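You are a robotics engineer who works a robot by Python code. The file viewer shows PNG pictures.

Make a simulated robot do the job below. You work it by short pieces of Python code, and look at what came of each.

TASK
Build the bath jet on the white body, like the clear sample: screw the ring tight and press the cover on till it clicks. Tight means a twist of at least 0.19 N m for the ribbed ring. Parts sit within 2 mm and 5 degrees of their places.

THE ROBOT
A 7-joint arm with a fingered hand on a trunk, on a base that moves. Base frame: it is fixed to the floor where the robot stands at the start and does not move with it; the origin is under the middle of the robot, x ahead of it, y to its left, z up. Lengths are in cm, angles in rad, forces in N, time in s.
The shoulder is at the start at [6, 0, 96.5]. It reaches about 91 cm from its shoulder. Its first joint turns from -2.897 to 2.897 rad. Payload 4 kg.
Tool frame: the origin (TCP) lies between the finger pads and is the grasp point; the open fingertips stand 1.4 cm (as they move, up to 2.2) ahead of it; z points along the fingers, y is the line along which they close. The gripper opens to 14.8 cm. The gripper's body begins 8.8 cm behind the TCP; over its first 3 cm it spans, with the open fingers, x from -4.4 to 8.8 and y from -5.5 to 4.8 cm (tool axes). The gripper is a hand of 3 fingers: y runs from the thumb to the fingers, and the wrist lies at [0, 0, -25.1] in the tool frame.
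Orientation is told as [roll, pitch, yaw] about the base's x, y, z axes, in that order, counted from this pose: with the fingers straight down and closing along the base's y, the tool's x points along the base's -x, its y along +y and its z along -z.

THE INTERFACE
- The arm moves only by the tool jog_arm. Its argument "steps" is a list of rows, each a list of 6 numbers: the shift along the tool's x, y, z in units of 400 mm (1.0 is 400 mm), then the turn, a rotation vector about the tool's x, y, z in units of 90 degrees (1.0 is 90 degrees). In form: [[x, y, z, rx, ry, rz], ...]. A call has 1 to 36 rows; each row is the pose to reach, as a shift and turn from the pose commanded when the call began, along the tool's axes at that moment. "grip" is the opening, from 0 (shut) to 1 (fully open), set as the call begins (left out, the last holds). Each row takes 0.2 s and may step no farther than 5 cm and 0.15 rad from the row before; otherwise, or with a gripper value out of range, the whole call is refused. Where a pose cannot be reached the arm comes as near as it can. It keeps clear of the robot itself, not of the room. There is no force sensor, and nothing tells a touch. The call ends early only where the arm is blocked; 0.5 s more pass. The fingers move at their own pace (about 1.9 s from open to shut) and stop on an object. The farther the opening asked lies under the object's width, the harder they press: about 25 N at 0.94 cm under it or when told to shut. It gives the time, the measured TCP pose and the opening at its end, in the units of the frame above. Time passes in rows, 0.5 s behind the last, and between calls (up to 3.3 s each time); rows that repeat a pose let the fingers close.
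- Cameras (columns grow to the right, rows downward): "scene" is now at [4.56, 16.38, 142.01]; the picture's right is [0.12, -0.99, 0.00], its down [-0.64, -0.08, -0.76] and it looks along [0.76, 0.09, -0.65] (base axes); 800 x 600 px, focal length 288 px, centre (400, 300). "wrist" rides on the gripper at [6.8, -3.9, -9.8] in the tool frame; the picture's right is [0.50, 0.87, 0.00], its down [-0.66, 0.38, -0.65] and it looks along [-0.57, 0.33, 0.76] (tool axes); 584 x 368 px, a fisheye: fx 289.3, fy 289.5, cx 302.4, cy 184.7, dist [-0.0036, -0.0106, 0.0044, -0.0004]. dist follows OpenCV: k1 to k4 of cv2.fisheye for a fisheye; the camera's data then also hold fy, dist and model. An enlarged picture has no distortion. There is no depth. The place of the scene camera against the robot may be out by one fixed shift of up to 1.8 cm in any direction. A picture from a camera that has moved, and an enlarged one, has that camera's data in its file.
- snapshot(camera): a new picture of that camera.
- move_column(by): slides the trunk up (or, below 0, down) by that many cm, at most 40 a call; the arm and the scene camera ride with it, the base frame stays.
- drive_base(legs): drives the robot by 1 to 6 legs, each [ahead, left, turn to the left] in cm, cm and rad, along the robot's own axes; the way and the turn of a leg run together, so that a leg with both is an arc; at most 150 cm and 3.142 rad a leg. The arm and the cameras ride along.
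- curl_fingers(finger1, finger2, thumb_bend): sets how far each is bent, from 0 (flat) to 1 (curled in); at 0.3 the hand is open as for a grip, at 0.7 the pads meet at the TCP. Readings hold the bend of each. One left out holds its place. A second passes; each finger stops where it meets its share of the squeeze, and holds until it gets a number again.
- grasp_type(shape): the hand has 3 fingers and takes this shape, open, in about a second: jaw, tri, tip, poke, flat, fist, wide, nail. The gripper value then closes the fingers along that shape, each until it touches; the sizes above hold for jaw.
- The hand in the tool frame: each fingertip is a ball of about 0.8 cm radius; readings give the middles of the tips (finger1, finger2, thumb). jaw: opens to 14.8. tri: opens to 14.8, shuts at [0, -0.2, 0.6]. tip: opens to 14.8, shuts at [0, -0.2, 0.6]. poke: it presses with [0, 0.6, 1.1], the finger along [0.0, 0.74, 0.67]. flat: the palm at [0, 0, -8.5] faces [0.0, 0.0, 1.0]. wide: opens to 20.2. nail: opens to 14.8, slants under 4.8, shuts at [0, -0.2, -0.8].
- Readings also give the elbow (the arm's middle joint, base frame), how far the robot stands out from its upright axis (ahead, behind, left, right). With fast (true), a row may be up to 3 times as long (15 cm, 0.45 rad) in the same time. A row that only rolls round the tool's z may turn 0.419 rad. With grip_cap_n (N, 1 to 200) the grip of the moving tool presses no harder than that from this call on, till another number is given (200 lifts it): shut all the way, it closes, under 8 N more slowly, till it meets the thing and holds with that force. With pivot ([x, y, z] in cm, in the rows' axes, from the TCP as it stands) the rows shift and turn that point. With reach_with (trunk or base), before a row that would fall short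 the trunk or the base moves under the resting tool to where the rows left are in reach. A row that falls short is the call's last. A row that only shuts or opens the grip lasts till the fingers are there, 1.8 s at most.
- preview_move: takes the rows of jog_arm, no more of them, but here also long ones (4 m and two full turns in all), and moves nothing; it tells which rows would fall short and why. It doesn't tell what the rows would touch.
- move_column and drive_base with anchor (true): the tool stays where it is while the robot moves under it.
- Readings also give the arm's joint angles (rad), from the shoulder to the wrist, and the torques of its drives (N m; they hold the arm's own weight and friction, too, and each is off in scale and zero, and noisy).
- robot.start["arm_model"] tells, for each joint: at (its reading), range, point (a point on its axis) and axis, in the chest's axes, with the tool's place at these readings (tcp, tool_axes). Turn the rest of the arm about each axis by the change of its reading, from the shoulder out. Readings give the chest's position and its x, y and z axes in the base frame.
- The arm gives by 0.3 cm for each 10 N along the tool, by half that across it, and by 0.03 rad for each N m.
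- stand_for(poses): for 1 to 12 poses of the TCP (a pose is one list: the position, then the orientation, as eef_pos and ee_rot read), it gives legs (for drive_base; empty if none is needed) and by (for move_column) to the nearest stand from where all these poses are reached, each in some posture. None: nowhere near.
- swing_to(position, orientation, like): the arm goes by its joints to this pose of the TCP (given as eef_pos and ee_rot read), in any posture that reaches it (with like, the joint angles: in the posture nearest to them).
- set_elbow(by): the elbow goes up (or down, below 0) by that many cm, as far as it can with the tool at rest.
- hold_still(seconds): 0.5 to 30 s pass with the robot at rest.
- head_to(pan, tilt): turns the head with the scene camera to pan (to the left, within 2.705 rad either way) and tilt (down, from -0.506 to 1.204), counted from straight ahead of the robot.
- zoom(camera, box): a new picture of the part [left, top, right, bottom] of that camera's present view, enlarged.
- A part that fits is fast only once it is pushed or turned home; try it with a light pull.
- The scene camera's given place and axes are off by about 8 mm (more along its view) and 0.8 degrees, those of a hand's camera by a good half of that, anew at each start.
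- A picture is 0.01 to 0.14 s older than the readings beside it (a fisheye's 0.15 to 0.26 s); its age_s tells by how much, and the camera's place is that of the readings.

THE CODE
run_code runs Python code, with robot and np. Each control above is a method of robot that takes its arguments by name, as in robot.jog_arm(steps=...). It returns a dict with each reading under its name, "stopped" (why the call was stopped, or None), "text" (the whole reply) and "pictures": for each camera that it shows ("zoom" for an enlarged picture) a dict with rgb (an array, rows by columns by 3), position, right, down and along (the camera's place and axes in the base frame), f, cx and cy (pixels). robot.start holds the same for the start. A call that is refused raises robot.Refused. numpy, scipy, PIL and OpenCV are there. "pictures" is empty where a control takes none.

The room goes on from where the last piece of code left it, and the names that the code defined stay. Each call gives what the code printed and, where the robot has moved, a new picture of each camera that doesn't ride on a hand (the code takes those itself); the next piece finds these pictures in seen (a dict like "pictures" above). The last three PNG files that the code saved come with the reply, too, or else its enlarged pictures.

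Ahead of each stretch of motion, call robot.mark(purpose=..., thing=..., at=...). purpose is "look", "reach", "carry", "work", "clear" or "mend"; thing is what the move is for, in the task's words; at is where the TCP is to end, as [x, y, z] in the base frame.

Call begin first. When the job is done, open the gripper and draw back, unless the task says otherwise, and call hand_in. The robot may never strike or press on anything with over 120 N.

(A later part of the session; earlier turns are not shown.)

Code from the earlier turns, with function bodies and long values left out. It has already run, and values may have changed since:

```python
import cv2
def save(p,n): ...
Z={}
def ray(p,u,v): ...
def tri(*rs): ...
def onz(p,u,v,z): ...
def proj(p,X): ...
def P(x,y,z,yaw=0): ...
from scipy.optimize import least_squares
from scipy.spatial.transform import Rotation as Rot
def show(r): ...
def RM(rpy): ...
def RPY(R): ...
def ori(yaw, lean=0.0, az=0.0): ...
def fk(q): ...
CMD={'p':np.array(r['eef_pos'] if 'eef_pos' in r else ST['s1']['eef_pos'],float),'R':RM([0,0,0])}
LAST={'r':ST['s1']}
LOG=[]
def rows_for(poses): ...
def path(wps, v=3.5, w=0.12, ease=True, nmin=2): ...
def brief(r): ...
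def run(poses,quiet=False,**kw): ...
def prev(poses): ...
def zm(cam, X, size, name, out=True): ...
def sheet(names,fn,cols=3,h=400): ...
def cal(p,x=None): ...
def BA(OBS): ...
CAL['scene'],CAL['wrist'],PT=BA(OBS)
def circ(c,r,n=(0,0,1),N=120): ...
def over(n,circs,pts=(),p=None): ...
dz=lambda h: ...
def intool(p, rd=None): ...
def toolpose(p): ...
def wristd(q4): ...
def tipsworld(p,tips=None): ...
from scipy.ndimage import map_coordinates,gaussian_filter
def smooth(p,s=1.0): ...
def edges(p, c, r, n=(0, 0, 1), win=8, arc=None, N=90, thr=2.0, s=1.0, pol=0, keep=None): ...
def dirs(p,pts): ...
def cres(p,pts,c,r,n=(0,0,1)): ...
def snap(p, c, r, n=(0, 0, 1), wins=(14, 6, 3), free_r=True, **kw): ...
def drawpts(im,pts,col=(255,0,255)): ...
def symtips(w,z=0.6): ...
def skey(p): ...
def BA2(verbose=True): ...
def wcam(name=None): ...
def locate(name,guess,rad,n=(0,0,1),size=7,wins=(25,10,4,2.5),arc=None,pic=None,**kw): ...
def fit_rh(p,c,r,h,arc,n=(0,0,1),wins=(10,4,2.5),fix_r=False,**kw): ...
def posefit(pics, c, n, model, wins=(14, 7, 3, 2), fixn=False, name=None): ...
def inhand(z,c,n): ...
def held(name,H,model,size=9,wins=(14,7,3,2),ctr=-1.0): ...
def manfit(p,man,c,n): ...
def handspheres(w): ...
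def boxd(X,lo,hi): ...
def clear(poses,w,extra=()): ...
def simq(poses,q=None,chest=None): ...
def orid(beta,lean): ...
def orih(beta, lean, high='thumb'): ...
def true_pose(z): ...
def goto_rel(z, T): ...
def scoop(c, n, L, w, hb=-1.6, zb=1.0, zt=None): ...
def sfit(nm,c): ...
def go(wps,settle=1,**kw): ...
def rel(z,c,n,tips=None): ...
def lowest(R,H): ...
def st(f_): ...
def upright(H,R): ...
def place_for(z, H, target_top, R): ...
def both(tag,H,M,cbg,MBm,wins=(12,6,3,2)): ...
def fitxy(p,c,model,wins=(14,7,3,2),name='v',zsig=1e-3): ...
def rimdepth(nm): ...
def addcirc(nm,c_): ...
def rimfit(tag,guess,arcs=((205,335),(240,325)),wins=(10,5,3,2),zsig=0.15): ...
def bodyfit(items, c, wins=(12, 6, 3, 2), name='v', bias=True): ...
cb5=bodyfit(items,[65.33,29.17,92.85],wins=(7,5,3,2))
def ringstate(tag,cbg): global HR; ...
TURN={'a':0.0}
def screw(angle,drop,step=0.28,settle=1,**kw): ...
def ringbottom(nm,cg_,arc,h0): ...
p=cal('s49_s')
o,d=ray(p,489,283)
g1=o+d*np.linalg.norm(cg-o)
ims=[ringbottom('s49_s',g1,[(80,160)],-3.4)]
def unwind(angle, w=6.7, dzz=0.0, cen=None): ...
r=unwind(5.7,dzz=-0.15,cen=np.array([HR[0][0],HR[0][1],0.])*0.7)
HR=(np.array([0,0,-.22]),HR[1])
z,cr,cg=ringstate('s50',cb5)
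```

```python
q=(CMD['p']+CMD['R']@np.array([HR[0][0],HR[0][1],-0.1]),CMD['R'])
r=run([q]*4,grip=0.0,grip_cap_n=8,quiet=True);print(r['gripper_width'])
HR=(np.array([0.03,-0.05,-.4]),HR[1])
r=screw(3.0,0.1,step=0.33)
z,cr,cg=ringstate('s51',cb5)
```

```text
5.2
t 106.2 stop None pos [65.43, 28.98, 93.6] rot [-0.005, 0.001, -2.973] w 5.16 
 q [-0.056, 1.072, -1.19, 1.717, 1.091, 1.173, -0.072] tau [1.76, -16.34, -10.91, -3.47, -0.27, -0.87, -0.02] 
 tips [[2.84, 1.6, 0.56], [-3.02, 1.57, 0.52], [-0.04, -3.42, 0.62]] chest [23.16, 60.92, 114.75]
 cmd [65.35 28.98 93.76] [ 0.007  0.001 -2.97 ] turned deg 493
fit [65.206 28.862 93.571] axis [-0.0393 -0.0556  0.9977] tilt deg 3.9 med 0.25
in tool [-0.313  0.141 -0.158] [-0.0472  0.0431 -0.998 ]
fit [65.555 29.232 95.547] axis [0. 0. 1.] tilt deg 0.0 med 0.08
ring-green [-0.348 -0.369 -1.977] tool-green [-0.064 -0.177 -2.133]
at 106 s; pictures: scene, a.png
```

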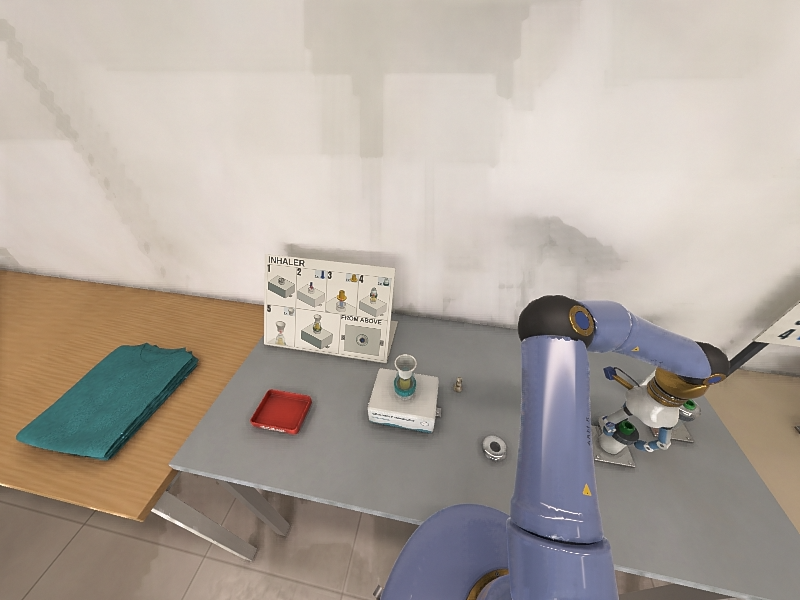

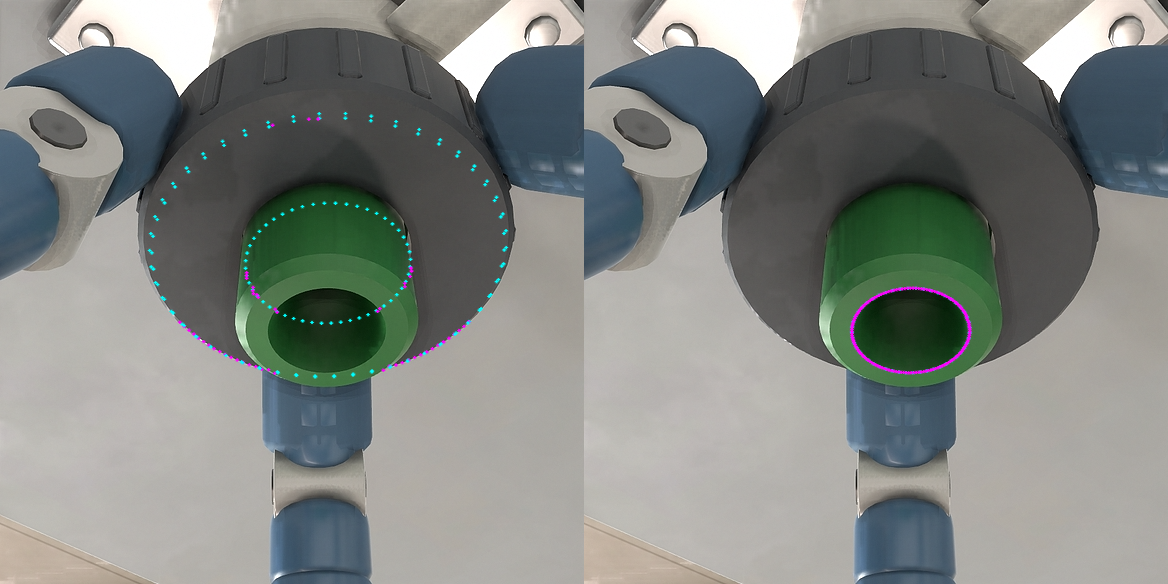

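```python
def ringfit(tag,cgg,h0):
    z=Z[tag];p=cal(z);t,R=toolpose(z)
    cg_,_=posefit([p],cgg,dz(1),[[(0.793,0,None,1)]],fixn=True,wins=(20,8,3,2))
    m=[(2.83,-1.72,[(255,290)],1),(2.79,-.05,[(25,60),(120,155)],1)]
    c_,_=posefit([p],cg_+dz(h0),dz(1),[m],fixn=True,wins=(14,6,3,2),name='v')
    print(tag,'ring-green',(c_-cg_).round(3),'ring in tool',(R.T@(c_-t)).round(3));return c_,cg_,R.T@(c_-t)
import io,contextlib
def quiet(f,*a,**k):
    b=io.StringIO()
    with contextlib.redirect_stdout(b): o=f(*a,**k)
    print(b.getvalue().strip().split('\n')[-1]);return o
for tag,h in (('s47',-1.5),('s48',-1.6),('s49',-1.65),('s50',-1.65),('s51',-1.75)): o=quiet(ringfit,tag,np.array([65.4,29.15,95.58]),h)
save(Z['v'],'a.png')
```

```text
s47 ring-green [ 0.015 -0.024 -1.487] ring in tool [ 0.083 -0.15  -0.345]
s48 ring-green [-0.009 -0.059 -1.545] ring in tool [ 0.127 -0.113 -0.404]
s49 ring-green [-0.004 -0.014 -1.655] ring in tool [ 0.155 -0.134 -0.395]
s50 ring-green [ 0.014 -0.018 -1.652] ring in tool [ 0.09 -0.07 -0.51]
s51 ring-green [-0.036 -0.037 -1.742] ring in tool [ 0.051 -0.135 -0.39 ]
at 106 s; pictures: a.png
```

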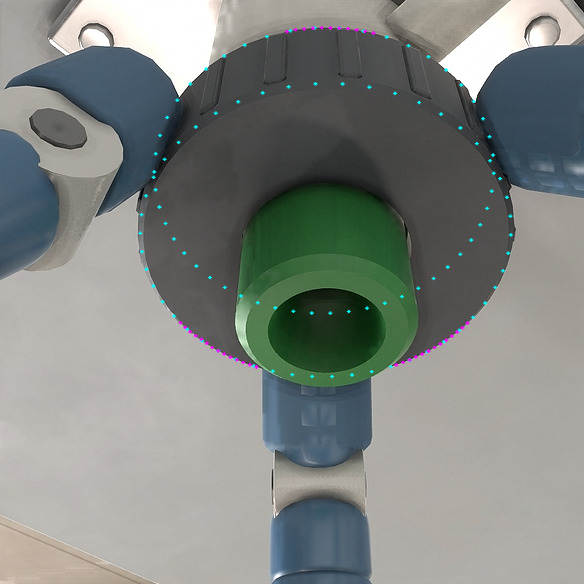

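```python
def screw(angle,drop,step=0.33,settle=1,shift=(0,0),**kw):
    n=max(1,int(np.ceil(abs(angle)/step)));fs=np.arange(1,n+1)/n
    if n>=5:
        v=np.ones(n+1);v[0]=v[-1]=.5;fs=np.cumsum(v)/v.sum()
    fs=list(fs)+[1.]*settle
    rows=[[shift[0]/40,shift[1]/40,drop*f/40,0,0,angle*f/(np.pi/2)] for f in fs]
    r=robot.jog_arm(steps=rows,**kw)
    CMD['p']=CMD['p']+CMD['R']@np.array([shift[0],shift[1],drop]);CMD['R']=CMD['R']@Rot.from_euler('z',angle).as_matrix()
    LAST['r']=r;TURN['a']+=angle;brief(r);print(' cmd',CMD['p'].round(2),RPY(CMD['R']).round(3),'turned deg',round(np.degrees(TURN['a'])),r['text'].split("z of:")[1].split('\n')[0]);return r
def look(tag,h):
    zm('wrist',cb5+dz(1.5),8,tag,out=False);o=quiet(ringfit,tag,np.array([65.4,29.15,95.58]),h);save(Z['v'],'a.png');return o
r=screw(2.95,0.09,shift=(0.06,-0.12))
o=look('s52',-1.84)
```

```text
t 109.1 stop None pos [65.36, 29.02, 93.48] rot [-0.002, 0.0, 0.368] w 5.16 
 q [-0.133, 1.321, -1.449, 1.728, 1.342, 1.414, 2.773] tau [-0.89, -17.63, -10.54, -2.32, 0.16, 0.6, -0.02] 
 tips [[2.87, 1.64, 0.62], [-2.95, 1.67, 0.58], [-0.07, -3.28, 0.6]] chest [23.13, 60.87, 114.77]
 cmd [65.38 29.1  93.67] [-0.007  0.     0.363] turned deg 662  [0.175, -6.283]
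s52 ring-green [ 0.006 -0.001 -1.849] ring in tool [ 0.076 -0.028 -0.379]
at 109 s; pictures: scene, a.png
```

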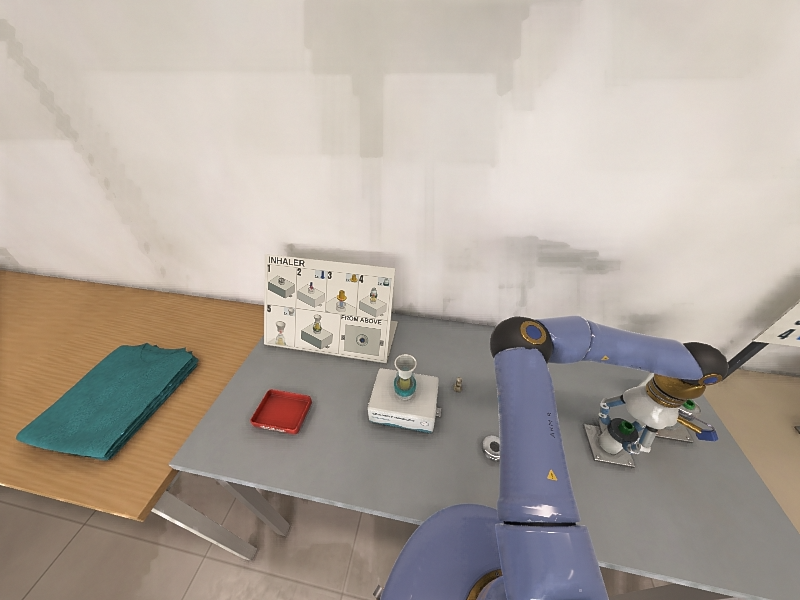

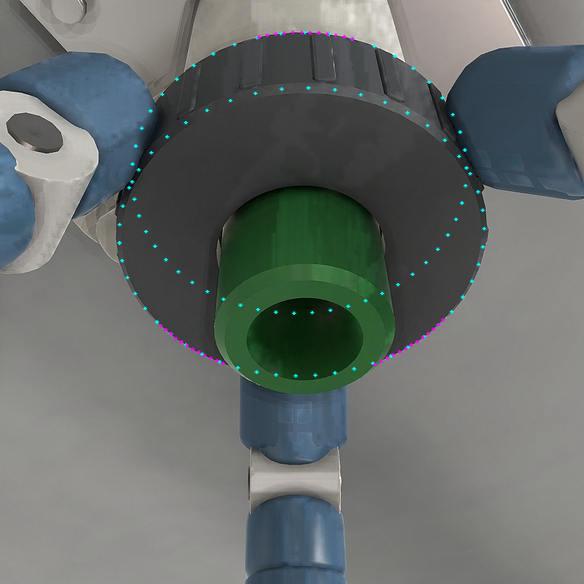

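```python
r=unwind(6.1,cen=np.array([0.04,-0.02,0.]))
o=look('s53',-1.85)
q=(CMD['p']+CMD['R']@np.array([o[2][0]*.7,o[2][1]*.7,0]),CMD['R'])
r=run([q]*3,grip=0.0,quiet=True);print(r['gripper_width'])
o=look('s54',-1.85);im0=Z['s54']['rgb']
r=screw(4.5,0.14)
o=look('s55',-1.99);sheet([im0,Z['v']['rgb']],'a.png',cols=2,h=584)
```

```text
t 114.6 stop None pos [65.33, 28.84, 93.56] rot [-0.001, 0.001, 0.184] w 6.55 
 q [0.276, 0.737, -0.592, 1.724, 0.52, 0.843, -2.866] tau [0.07, -15.27, -3.12, -4.74, 0.04, 0.07, 0.03] 
 tips [[3.63, 1.94, 0.56], [-3.6, 2.13, 0.59], [0.01, -4.11, 0.59]] chest [23.12, 60.89, 114.72]
 cmd [65.35 29.07 93.67] [-0.007 -0.001  0.18 ]
s53 ring-green [ 0.012 -0.006 -1.843] ring in tool [ 0.056  0.011 -0.271]
5.13
s54 ring-green [ 0.011 -0.01  -1.842] ring in tool [-0.035 -0.019 -0.364]
t 119.6 stop None pos [65.48, 28.92, 93.38] rot [-0.003, 0.004, 1.964] w 5.05 
 q [-0.101, 1.171, -1.307, 1.73, 1.206, 1.264, 1.218] tau [0.99, -15.3, -10.39, -2.25, -0.59, -0.24, 0.07] 
 tips [[2.82, 1.56, 0.69], [-3.05, 1.58, 0.56], [0.01, -3.34, 0.68]] chest [23.02, 60.83, 114.65]
 cmd [65.31 29.07 93.53] [0.    0.007 1.963] turned deg 920  [1.745, -5.76]
s55 ring-green [-0.023 -0.002 -1.979] ring in tool [ 0.001 -0.123 -0.323]
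at 120 s; pictures: scene, a.png
```

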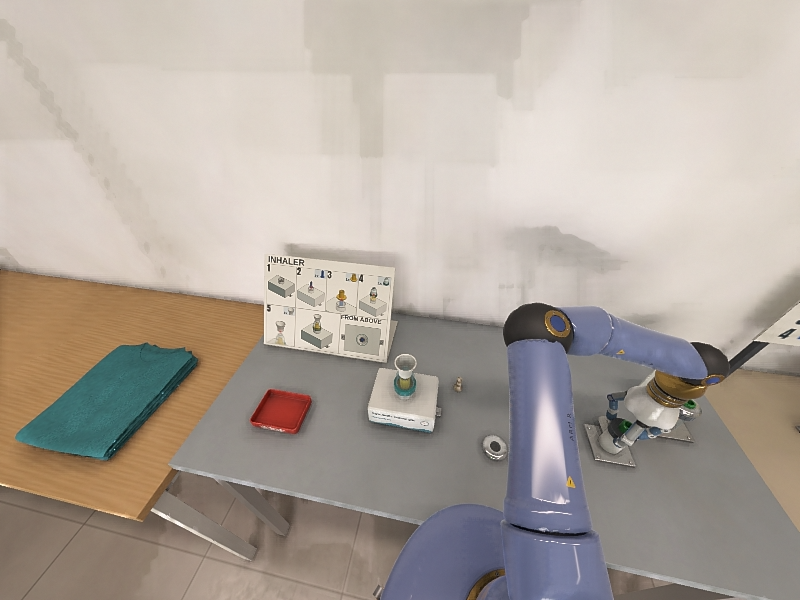

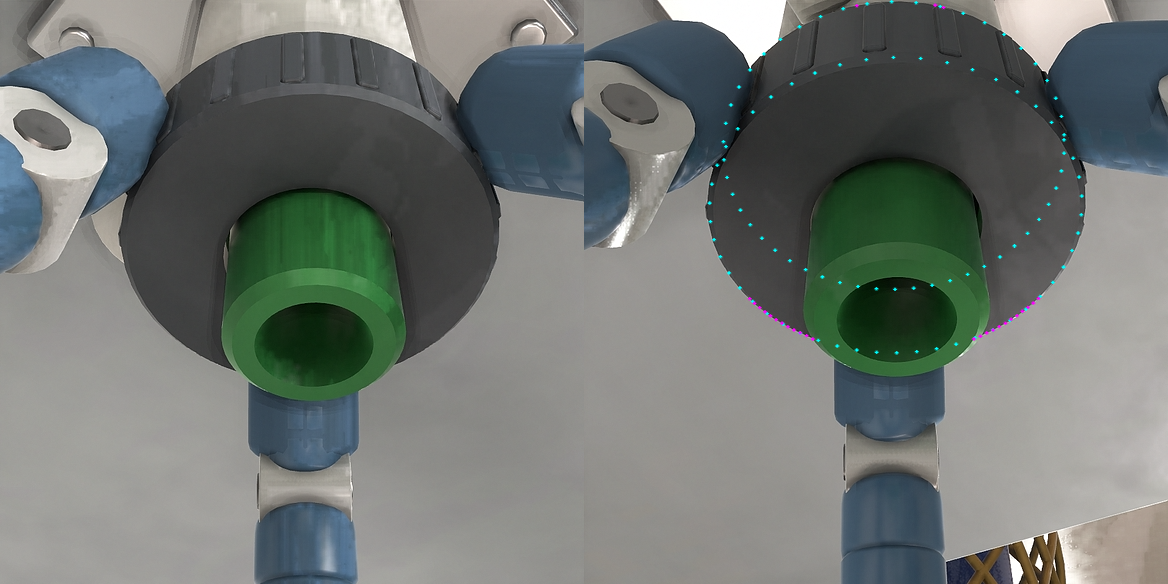

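```python
def ribs(tag,c_):
    # rib phase of the ring in the tool frame (deg), from the side wall's picture
    z=Z[tag];p=cal(z);t,R=toolpose(z);az0=np.arctan2(*(p['position']-c_)[1::-1]);an=np.radians(np.arange(-45,45,.25));g=smooth(z,.8).mean(2);prof=0
    for h in np.arange(-1.4,-.4,.1):
        uv=proj(p,c_+np.c_[2.85*np.cos(az0-an),2.85*np.sin(az0-an),np.full(len(an),h)]);prof=prof+map_coordinates(g,[uv[:,1]-.5,uv[:,0]-.5],order=1,mode='nearest')
    e=np.abs(np.gradient(prof));ph=np.angle((e*np.exp(1j*18*an)*np.hanning(len(an))).sum())/18
    print(tag,'rib phase',np.degrees(ph).round(1));return np.degrees(ph)
for tag,h in (('s47',-1.5),('s48',-1.55),('s49',-1.65),('s50',-1.65),('s51',-1.75),('s52',-1.85),('s54',-1.85),('s55',-1.98)):
    with contextlib.redirect_stdout(io.StringIO()): o=ringfit(tag,np.array([65.4,29.15,95.58]),h)
    ribs(tag,o[0])
r=screw(1.55,0.05,step=0.25)
o=look('s56',-2.03);ribs('s56',o[0])
```

```text
s47 rib phase -5.6
s48 rib phase -3.9
s49 rib phase -5.8
s50 rib phase 1.3
s51 rib phase 7.6
s52 rib phase 7.1
s54 rib phase -3.6
s55 rib phase -3.9
t 121.5 stop None pos [65.49, 29.06, 93.3] rot [0.001, -0.001, 0.409] w 5.11 
 q [-0.127, 1.295, -1.421, 1.73, 1.319, 1.382, 2.735] tau [0.11, -16.22, -9.51, -2.12, 0.16, -0.07, 0.03] 
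 tips [[2.82, 1.56, 0.69], [-2.94, 1.73, 0.6], [0.04, -3.3, 0.59]] chest [22.96, 60.9, 114.78]
 cmd [65.31 29.07 93.48] [-0.007  0.001  0.413] turned deg 1008  [0.175, -6.283]
s56 ring-green [-0.01  -0.005 -2.031] ring in tool [ 0.006 -0.061 -0.339]
s56 rib phase -6.5
at 121 s; pictures: scene, a.png
```

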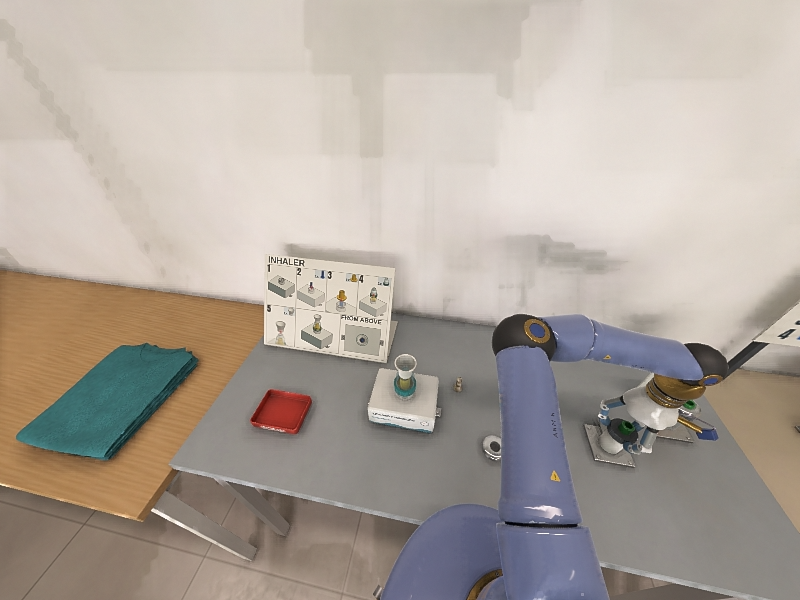

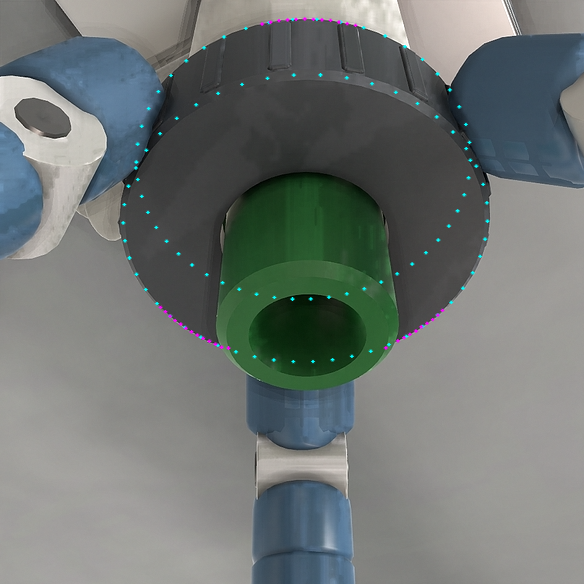

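```python
r=unwind(5.2,cen=np.array([0.0,-0.02,0.]))
o=look('s57',-2.03)
q=(CMD['p']+CMD['R']@np.array([o[2][0]*.6,o[2][1]*.6,0]),CMD['R'])
r=run([q]*3,grip=0.0,grip_cap_n=12,quiet=True);print(r['gripper_width'],r['joint torques'])
o=look('s58',-2.03);ph=ribs('s58',o[0])
for i in range(4):
    r=screw(0.8,0.025,step=0.27,settle=0)
    o=look(f's59_{i}',-2.06-.02*i);p2_=ribs(f's59_{i}',o[0]);d=(p2_-ph+10)%20-10;ph=p2_
    if abs(r['joint torques'][6])>0.12 or abs(d)>4: break
```

```text
t 125.7 stop None pos [65.46, 29.01, 93.26] rot [0.005, -0.002, -0.665] w 6.67 
 q [0.182, 0.796, -0.738, 1.728, 0.674, 0.89, -2.133] tau [-0.07, -15.42, -4.49, -4.32, 0.06, 0.03, 0.05] 
 tips [[3.6, 2.13, 0.57], [-3.67, 2.11, 0.61], [0.0, -4.15, 0.63]] chest [23.08, 60.81, 114.91]
 cmd [65.32 29.05 93.48] [-0.004 -0.006 -0.67 ]
s57 ring-green [ 0.015 -0.036 -2.029] ring in tool [ 0.062  0.122 -0.332]
5.07 [0.04, -16.38, -4.17, -4.64, 0.05, 0.21, -0.09]
s58 ring-green [ 0.026 -0.039 -2.033] ring in tool [ 0.07   0.043 -0.405]
s58 rib phase -5.7
t 128.8 stop None pos [65.39, 29.05, 93.21] rot [0.002, -0.003, -1.465] w 5.07 
 q [0.066, 0.883, -0.92, 1.733, 0.843, 0.967, -1.442] tau [-0.38, -17.73, -7.28, -5.18, 0.14, -0.01, 0.08] 
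 tips [[2.86, 1.59, 0.46], [-2.83, 1.69, 0.59], [0.04, -3.22, 0.48]] chest [23.08, 60.8, 114.94]
 cmd [65.34 29.13 93.45] [ 0.001 -0.006 -1.47 ] turned deg 1054  [4.712, -2.967]
s59_0 ring-green [ 0.003 -0.053 -2.052] ring in tool [ 0.097  0.034 -0.389]
s59_0 rib phase -3.7
t 129.9 stop None pos [65.38, 29.04, 93.2] rot [-0.002, -0.004, -2.265] w 5.07 
 q [-0.002, 0.967, -1.047, 1.73, 0.96, 1.049, -0.712] tau [0.36, -18.42, -7.75, -5.19, 0.5, -0.02, 0.47] 
 tips [[3.07, 1.44, 0.62], [-2.75, 1.8, 0.58], [0.04, -3.22, 0.48]] chest [23.02, 60.91, 114.98]
 cmd [65.34 29.13 93.43] [ 0.006 -0.003 -2.27 ] turned deg 1100  [3.84, -3.84]
s59_1 ring-green [-0.024 -0.08  -2.081] ring in tool [ 0.165  0.009 -0.357]
s59_1 rib phase 8.8
at 130 s; pictures: scene, a.png
```

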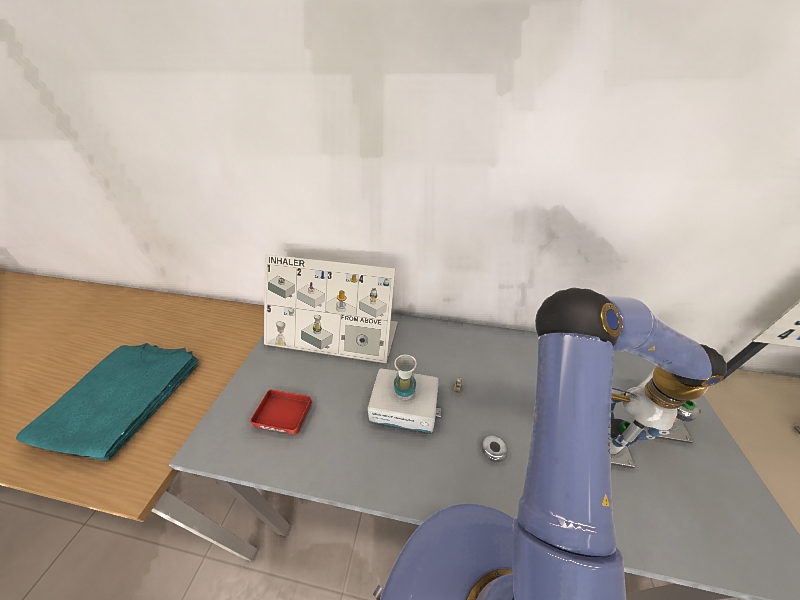

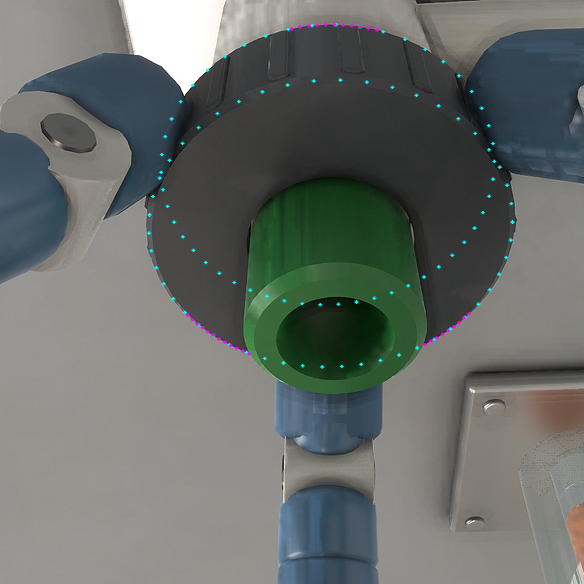

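```python
r=robot.hold_still(seconds=0.5);LAST['r']=r;brief(r)
o=look('s60',-2.08);ribs('s60',o[0])
free=[l[2]['joint torques'][6] for l in LOG];print(np.mean(free).round(3),np.std(free).round(3))
```

```text
t 130.4 stop None pos [65.4, 29.06, 93.21] rot [0.0, -0.003, -2.258] w 5.07 
 q [-0.002, 0.965, -1.047, 1.73, 0.96, 1.049, -0.717] tau [0.22, -18.13, -8.27, -4.81, 0.49, -0.17, 0.46] 
 tips [[3.01, 1.45, 0.68], [-2.75, 1.8, 0.58], [0.04, -3.22, 0.48]] chest [23.01, 60.91, 114.98]
s60 ring-green [-0.019 -0.054 -2.074] ring in tool [ 0.156  0.007 -0.339]
s60 rib phase 9.1
-0.009 0.043
at 130 s; pictures: scene, a.png
```

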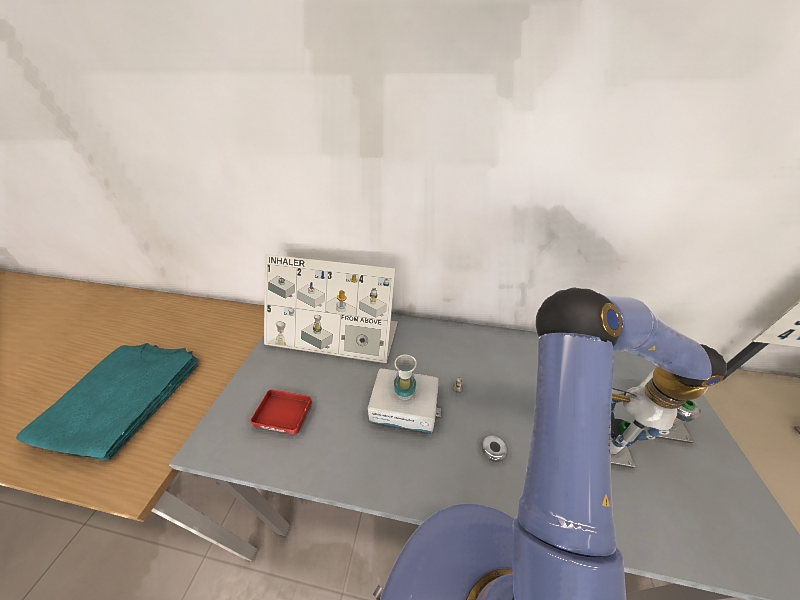

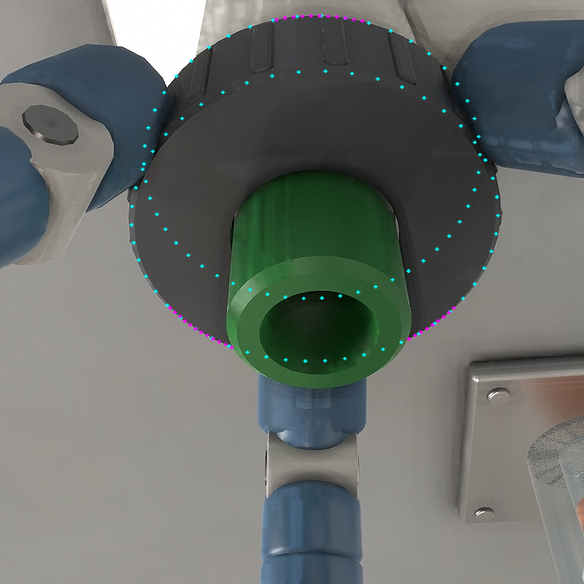

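```python
zc=zm('scene',PT['cover'],9,'s60_c',out=False)
def crop(nm,X,size,out=584):
    p=cal(nm);u,v=proj(p,X)[0];h=size/2*p['f']/((X-p['position'])@p['along']);M=np.array([[out/2/h,0,-(u-h)*out/2/h],[0,out/2/h,-(v-h)*out/2/h]])
    return cv2.warpAffine(p['rgb'],M,(out,out),flags=cv2.INTER_CUBIC)
sheet([crop('s60_c',PT['cover']-dz(.5),7.5),crop('c',PT['cover']-dz(.5),7.5),crop('s3_w_cover',PT['cover']-dz(.5),8)[::-1,::-1].copy(),crop('w2',PT['sample']-dz(1.8),8)[::-1,::-1].copy(),crop('s1_w_sample',PT['sample']-dz(1.8),8)[::-1,::-1].copy(),crop('s2',PT['sample']-dz(1.8),7.5)],'a.png',h=560)
```

```text
at 130 s; pictures: a.png
```

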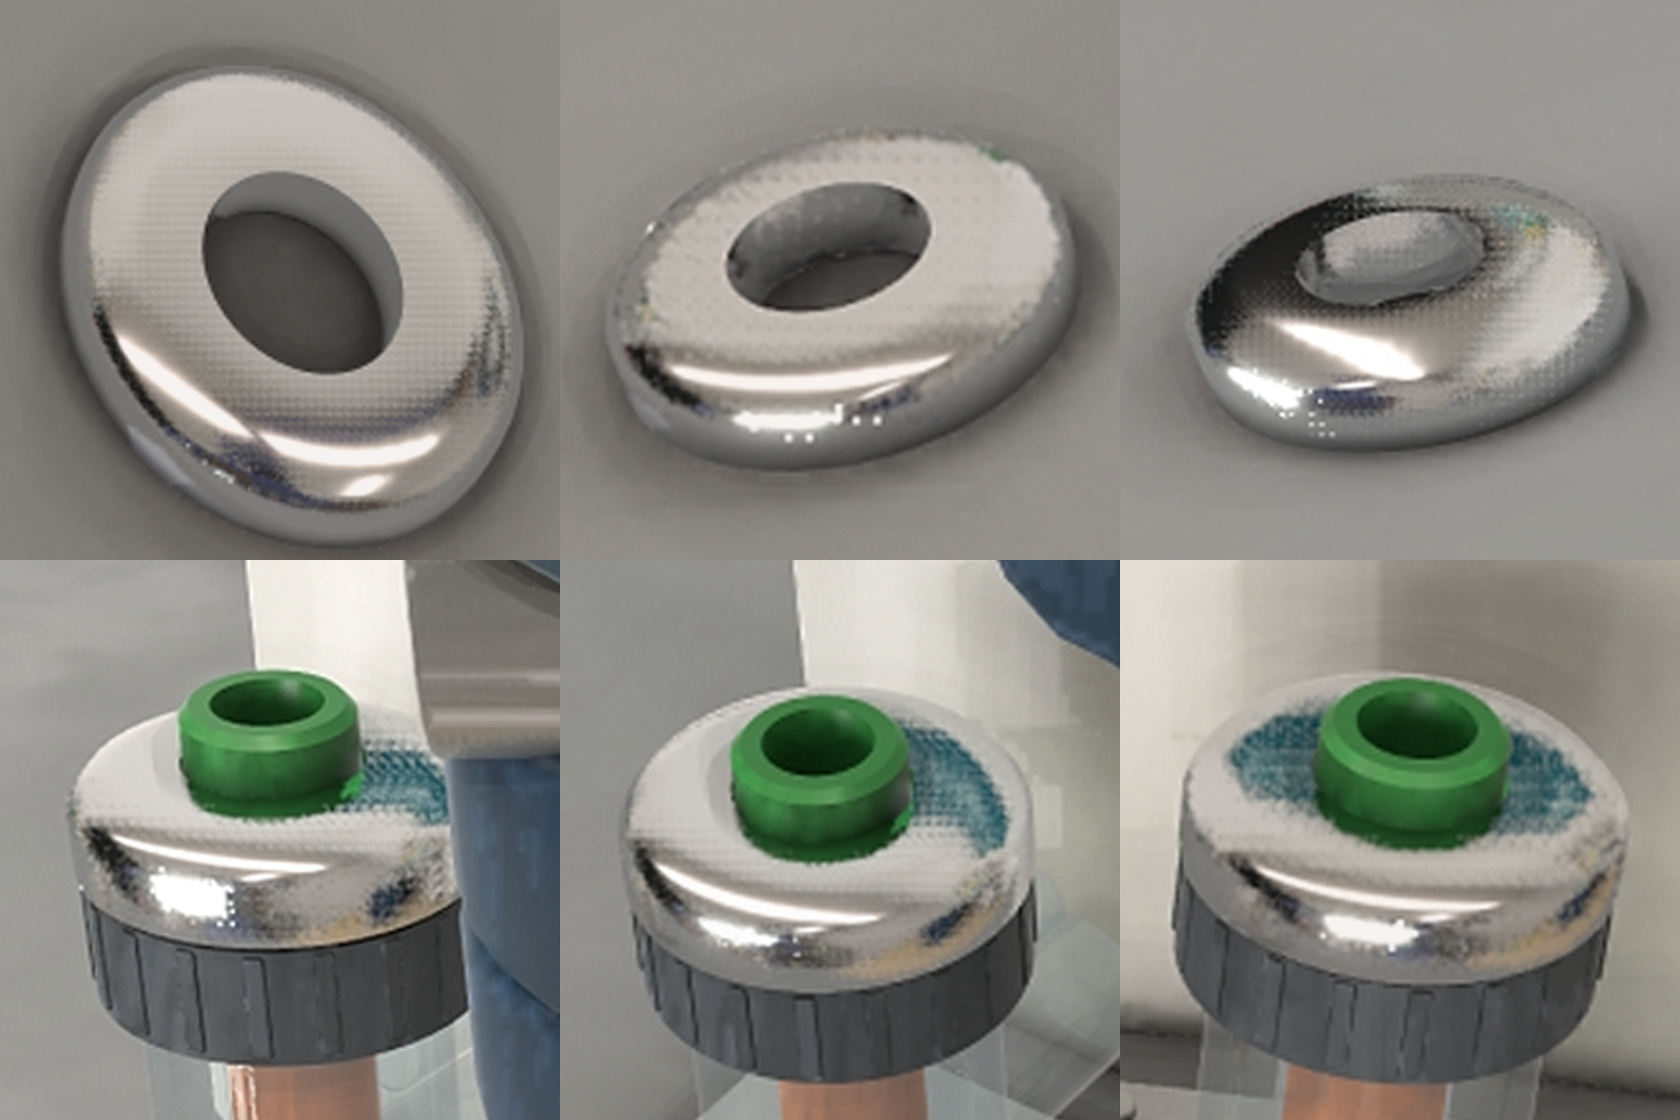

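```python
robot.mark(purpose='clear',thing='ribbed ring',at=[65.3,30,98])
Rk=ori(np.radians(-130));P0=CMD['p'].copy();Rq=CMD['R']
r=run([(P0,Rq),(P0+dz(.4),Rq),(P0+dz(2.2),Rq)],grip=7.5/14.8,quiet=True)
o=look('s61',-2.08)
robot.mark(purpose='reach',thing='cover',at=[61.1,57.6,86.5])
CV=np.array([61.1,57.62,86.3])
ps=path([([65,31.5,99.2],Rk),([62,50,96],Rk),(CV+np.array([.05,-.3,4.4]),Rk)],v=4.3)+[(CV+dz(3.8),Rk)]*3
print(clear(ps[1:],7.5));prev(ps);r=run(ps)
z=zm('wrist',CV-dz(.5),9,'s62_c',out=False);p=cal(z);cc,_=posefit([p],CV,dz(1),[[(1.3,0,None,1)]],fixn=True,wins=(20,8,3,2),name='v');save(Z['v'],'b.png')
print('bottom');fit_rh(p,cc,2.95,-1.2,[(200,340)],wins=(10,4,2));print('hole bottom');fit_rh(p,cc,1.3,-1.2,[(40,140)],wins=(8,3,2),fix_r=True)
```

```text
s61 ring-green [-0.015 -0.053 -2.067] ring in tool [0.271 0.062 1.676]
{'sign': 16.3, 'sample': 12.4, 'body': 4.6, 'table': 3.5, 'wall': 32.1, 'cover': 2.1, 'ring': 21.4, 'beige': 10.3, 'inh': 8.1, 'port': 7.1, 'fun': 9.8}
every row is in reach
fingertips at the last pose, as now bent (base frame): [[65.3, 59.1, 89.5], [60.3, 53.1, 89.5], [57.6, 60.4, 89.5]]
t 135.2 stop None pos [60.94, 57.49, 90.03] rot [-0.005, 0.001, -2.27] w 7.44 
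 q [-0.838, 0.775, -1.091, 2.349, 1.145, 0.756, -0.433] tau [0.59, -11.24, -4.58, -2.75, 0.04, 0.2, -0.09] 
 tips [[4.01, 2.16, 0.54], [-3.92, 2.29, 0.59], [-0.04, -4.56, 0.61]] chest [23.0, 60.79, 114.95]
 cmd [61.1  57.62 90.1 ] [ 0.     0.    -2.269] err [-0.16 -0.13 -0.07]
fit [61.093 57.704 86.333] axis [0. 0. 1.] tilt deg 0.0 med 0.09
bottom
r 2.953 h -1.21 rms 0.21 60
hole bottom
r 1.3 h -1.197 rms 0.03 43
at 135 s; pictures: scene, a.png, b.png
```

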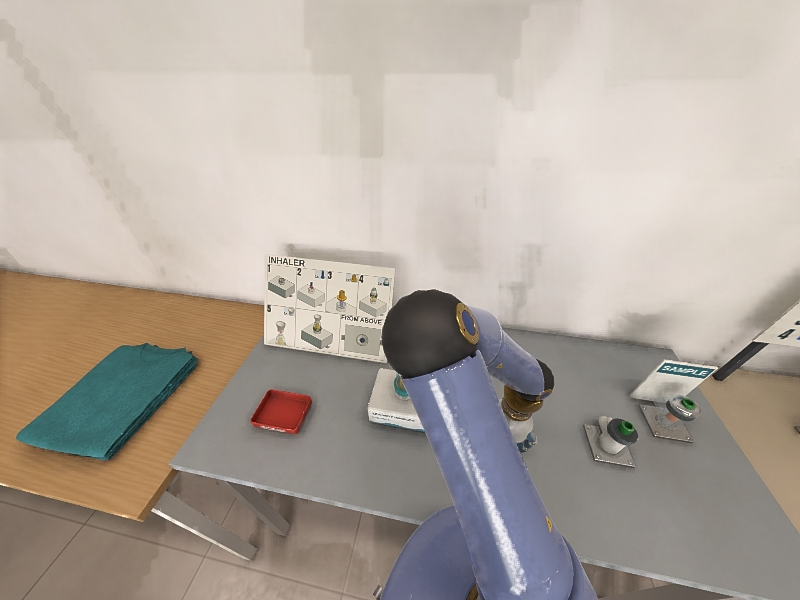

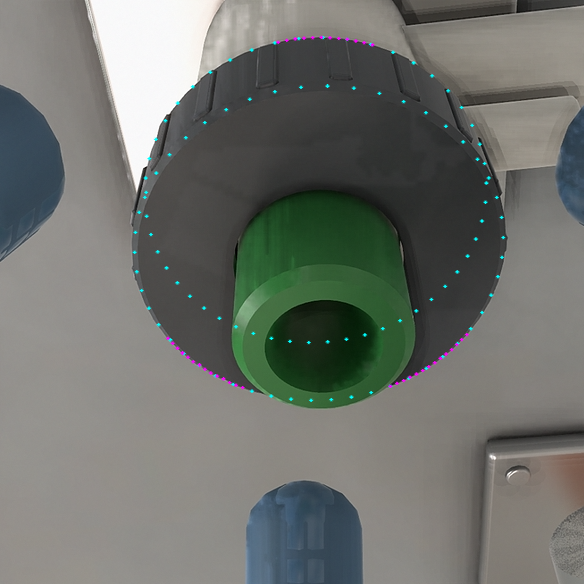

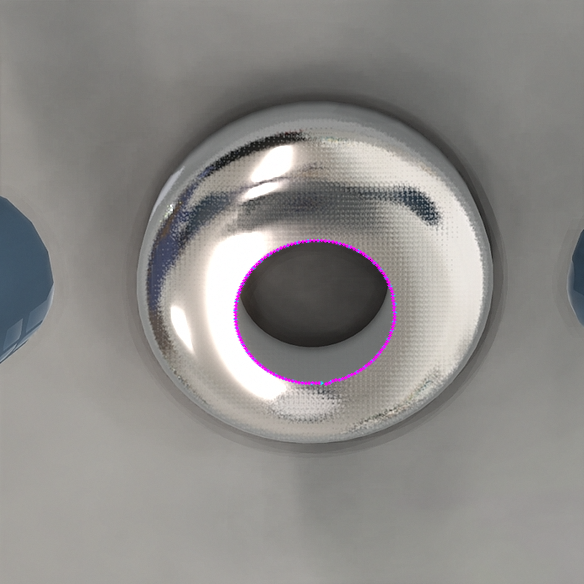

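```python
def support(nm,c_):
    p=cal(nm);o=p['position'];e=(c_-o)*[1,1,0];D=np.linalg.norm(e);e/=D;el=np.arctan2(o[2]-c_[2],D+2.5)
    r0=2.35+.6*np.sin(el);h0=-.6+.6*np.cos(el);u,v=proj(p,c_+e*r0+dz(h0))[0];cu,cv_=proj(p,c_)[0];a0=np.degrees(np.arctan2(v-cv_,u-cu))%360
    pts=edges(p,c_+dz(h0),r0,win=10,arc=[((a0-12)%360,(a0+12)%360)],N=200);s=least_squares(lambda x:cres(p,pts,c_+dz(h0),x[0]),[r0],loss='cauchy')
    sup=s.x[0]*np.sin(el)+(h0+1.2)*np.cos(el);corner=2.95*np.sin(el)+1.2*np.cos(el)
    print(nm,'normal above horizontal',round(90-np.degrees(el)),'support',sup.round(3),'fillet',((corner-sup)/(np.sin(el)+np.cos(el)-1)).round(2))
support('s62_c',cc)
for nm in ('c','s1_s_cover','s3_s_cover','s60_c'):
    c_,_,_,_=snap(cal(nm),PT['cover'],1.296,wins=(14,6,3,2),pol=1);support(nm,c_)
P1=goto_rel(z,cc+dz(0.22));print(P1-CMD['p'])
ps=path([(P1+dz(.15),Rk)],v=1.6)+[(P1,Rk)]*2
r=run(ps)
MCV=[(1.3,0,None,1),(1.3,-1.2,[(40,140)]),(2.95,-1.2,[(240,300)])]
z=zm('wrist',cc-dz(.5),9,'s63_c',out=False);c,n=posefit([cal(z)],cc,dz(1),[MCV],fixn=True,wins=(14,6,3,2),name='v');save(Z['v'],'a.png');HC=inhand(z,c,n)
```

```text
s62_c normal above horizontal 37 support 2.782 fillet 0.76
c normal above horizontal 53 support 2.213 fillet 1.32
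s1_s_cover normal above horizontal 45 support 2.696 fillet 0.6
s3_s_cover normal above horizontal 31 support 2.725 fillet 1.15
s60_c normal above horizontal 29 support 2.796 fillet 1.0
[ 0.20092582  0.09670901 -3.49826182]
t 136.7 stop None pos [61.21, 57.72, 86.78] rot [-0.005, 0.002, -2.268] w 7.44 
 q [-0.766, 0.848, -0.981, 2.335, 1.278, 0.716, -0.518] tau [0.17, -12.02, -4.79, -1.99, 0.09, 0.1, -0.06] 
 tips [[4.01, 2.16, 0.54], [-3.92, 2.29, 0.59], [-0.04, -4.56, 0.61]] chest [22.93, 60.94, 114.88]
 cmd [61.3  57.72 86.6 ] [ 0.     0.    -2.269] err [-0.09  0.    0.18]
fit [61.199 57.706 86.456] axis [0. 0. 1.] tilt deg 0.0 med 0.1
in tool [-0.177  0.008  0.276] [ 0.0055 -0.005  -1.    ]
at 137 s; pictures: scene, a.png
```

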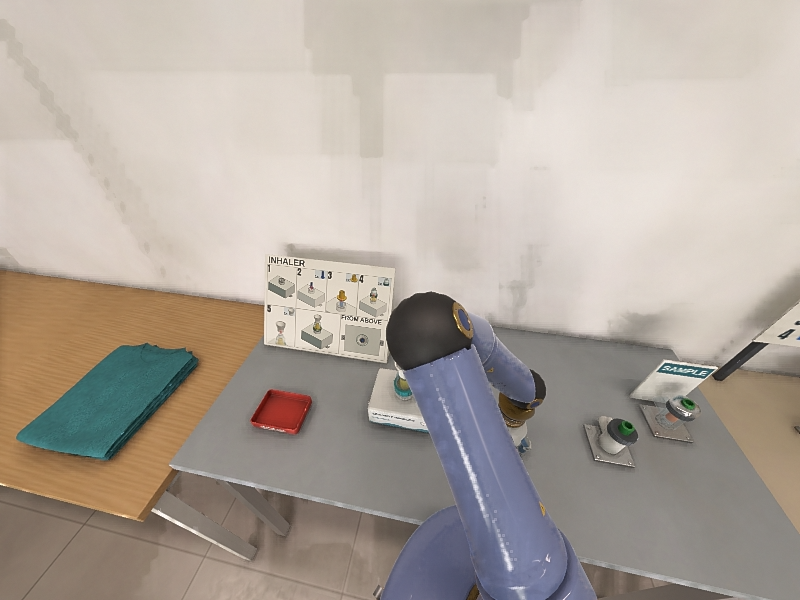

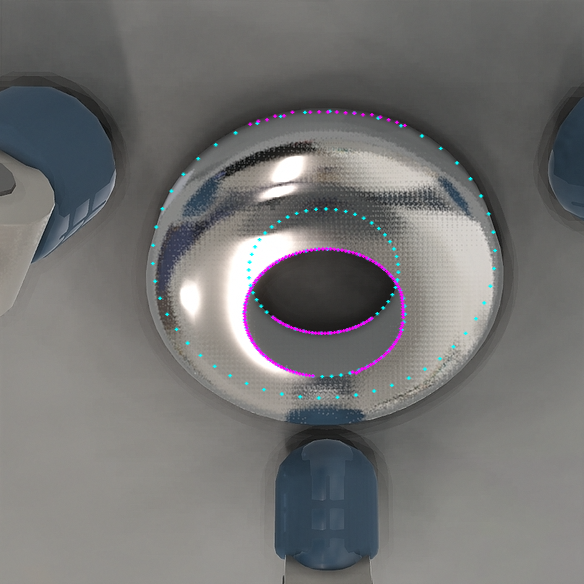

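```python
q=(CMD['p']+Rk@np.array([HC[0][0],HC[0][1],0.16]),Rk)
r=run([q]*6,grip=0.0,grip_cap_n=6)
HC=held('s64_c',(np.array([0,0,.15]),HC[1]),MCV,wins=(12,5,3,2),ctr=-.5);save(Z['v'],'a.png')
```

```text
t 138.7 stop None pos [61.07, 57.53, 86.58] rot [-0.005, 0.002, -2.268] w 5.41 
 q [-0.759, 0.852, -0.974, 2.337, 1.285, 0.712, -0.529] tau [-0.24, -11.48, -4.43, -1.89, -0.01, 0.06, 0.04] 
 tips [[3.06, 1.7, 0.7], [-3.11, 1.78, 0.58], [-0.02, -3.44, 0.46]] chest [22.93, 60.93, 114.89]
 cmd [61.19 57.58 86.44] [ 0.     0.    -2.269] err [-0.12 -0.05  0.14]
fit [61.05  57.787 86.289] axis [0.002 0.009 1.   ] tilt deg 0.53 med 0.07
in tool [ 0.042 -0.022  0.174] [ 0.0108 -0.012  -0.9999]
at 139 s; pictures: scene, a.png
```

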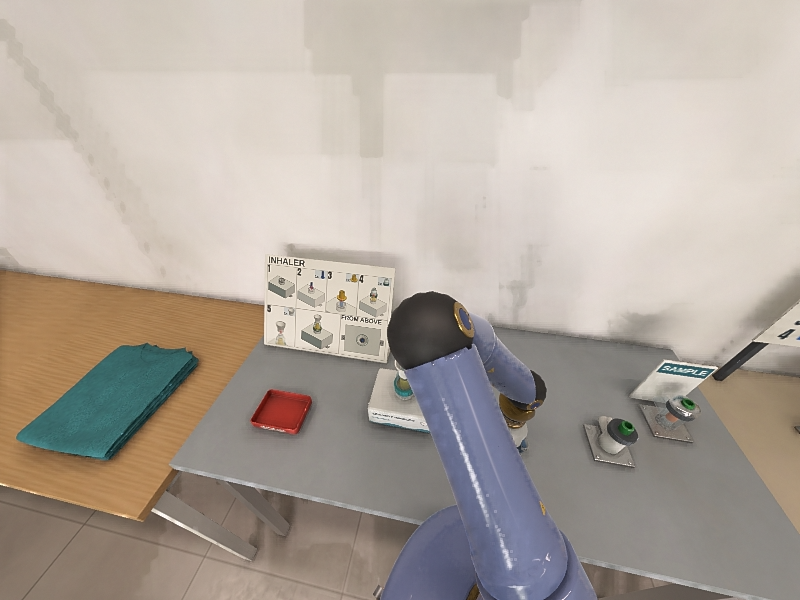

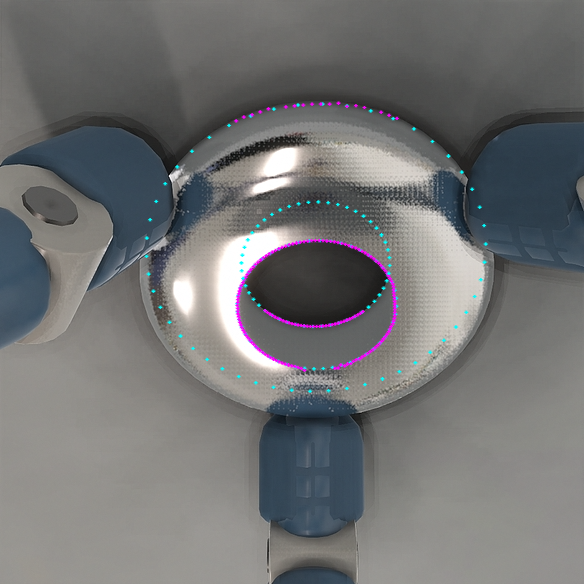

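```python
robot.mark(purpose='carry',thing='cover',at=[65.35,29.1,94.9])
P0=CMD['p'].copy()
r=run([(P0+dz(h),Rk) for h in (0.15,0.4,0.6,0.7,0.7)])
HC=held('s65_c',HC,MCV,wins=(12,5,3,2),ctr=-.5);save(Z['v'],'a.png')
```

```text
t 140.0 stop None pos [60.96, 57.46, 87.23] rot [-0.005, 0.002, -2.268] w 4.77 
 q [-0.768, 0.836, -0.993, 2.339, 1.258, 0.719, -0.513] tau [0.05, -11.52, -3.95, -2.07, 0.01, 0.15, 0.0] 
 tips [[2.6, 1.52, 0.49], [-2.65, 1.41, 0.46], [-0.08, -3.05, 0.56]] chest [22.93, 60.93, 114.88]
 cmd [61.19 57.58 87.14] [ 0.     0.    -2.269] err [-0.23 -0.12  0.09]
fit [61.223 58.129 86.949] axis [-0.1318  0.3827  0.9144] tilt deg 23.88 med 0.87
in tool [ 0.348 -0.262 -0.006] [ 0.2138 -0.3534 -0.9107]
at 140 s; pictures: scene, a.png
```

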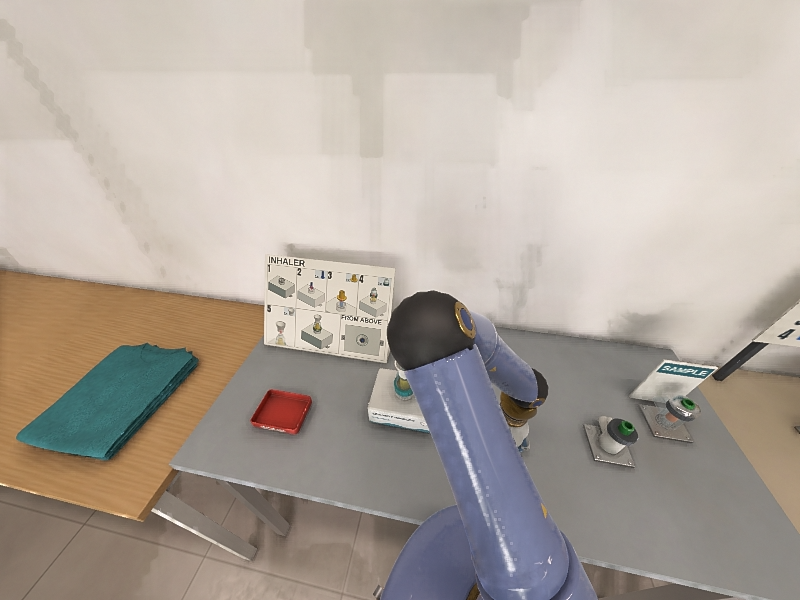

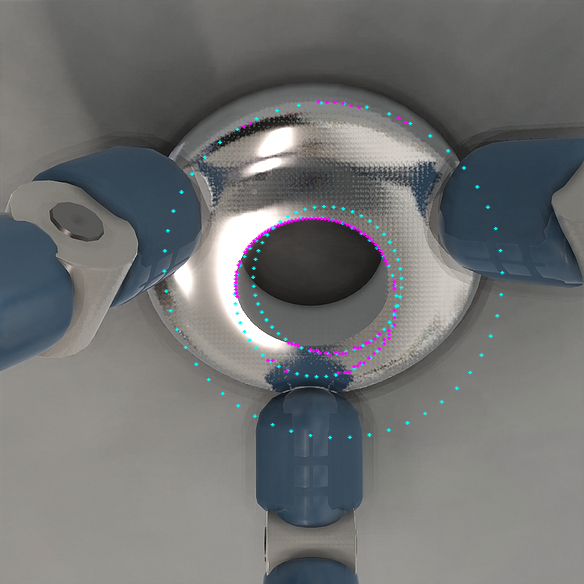

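```python
robot.mark(purpose='mend',thing='cover',at=[61.1,57.6,86.0])
r=run([(CMD['p']+dz(.4),Rk)],grip=7.0/14.8,quiet=True)
r=robot.grasp_type(shape='nail');LAST['r']=r;brief(r)
r=run([(CMD['p'],Rk)]*2,grip=6.9/14.8);print(r['bend'])
save(wcam('s66w'),'wr.png')
t,R=toolpose(Z['s66w']);TW=np.array(r['fingertips'])@R.T+t
sheet([zm('wrist',TW[i],6,f's66_t{i}',out=False)['rgb'] for i in range(3)],'b.png',h=584)
```

```text
t 141.6 stop None pos [61.09, 57.48, 87.6] rot [-0.005, 0.002, -2.268] w 14.12 
 q [-0.775, 0.829, -1.005, 2.337, 1.243, 0.724, -0.501] tau [0.24, -11.58, -4.58, -2.48, 0.04, 0.13, 0.02] 
 tips [[6.99, 4.03, 0.59], [-7.09, 3.97, 0.59], [0.06, -8.2, 0.6]] chest [22.94, 60.93, 114.88]
t 143.8 stop None pos [61.09, 57.48, 87.6] rot [-0.005, 0.002, -2.268] w 6.89 
 q [-0.773, 0.829, -1.005, 2.337, 1.243, 0.724, -0.501] tau [0.1, -11.58, -4.53, -2.35, 0.06, 0.13, -0.02] 
 tips [[3.69, 2.16, 0.3], [-3.67, 2.11, 0.42], [0.05, -4.23, 0.36]] chest [22.94, 60.93, 114.88]
 cmd [61.19 57.58 87.54] [ 0.     0.    -2.269] err [-0.1  -0.1   0.06]
[0.52, 0.52, 0.49]
at 144 s; pictures: scene, wr.png, b.png
```

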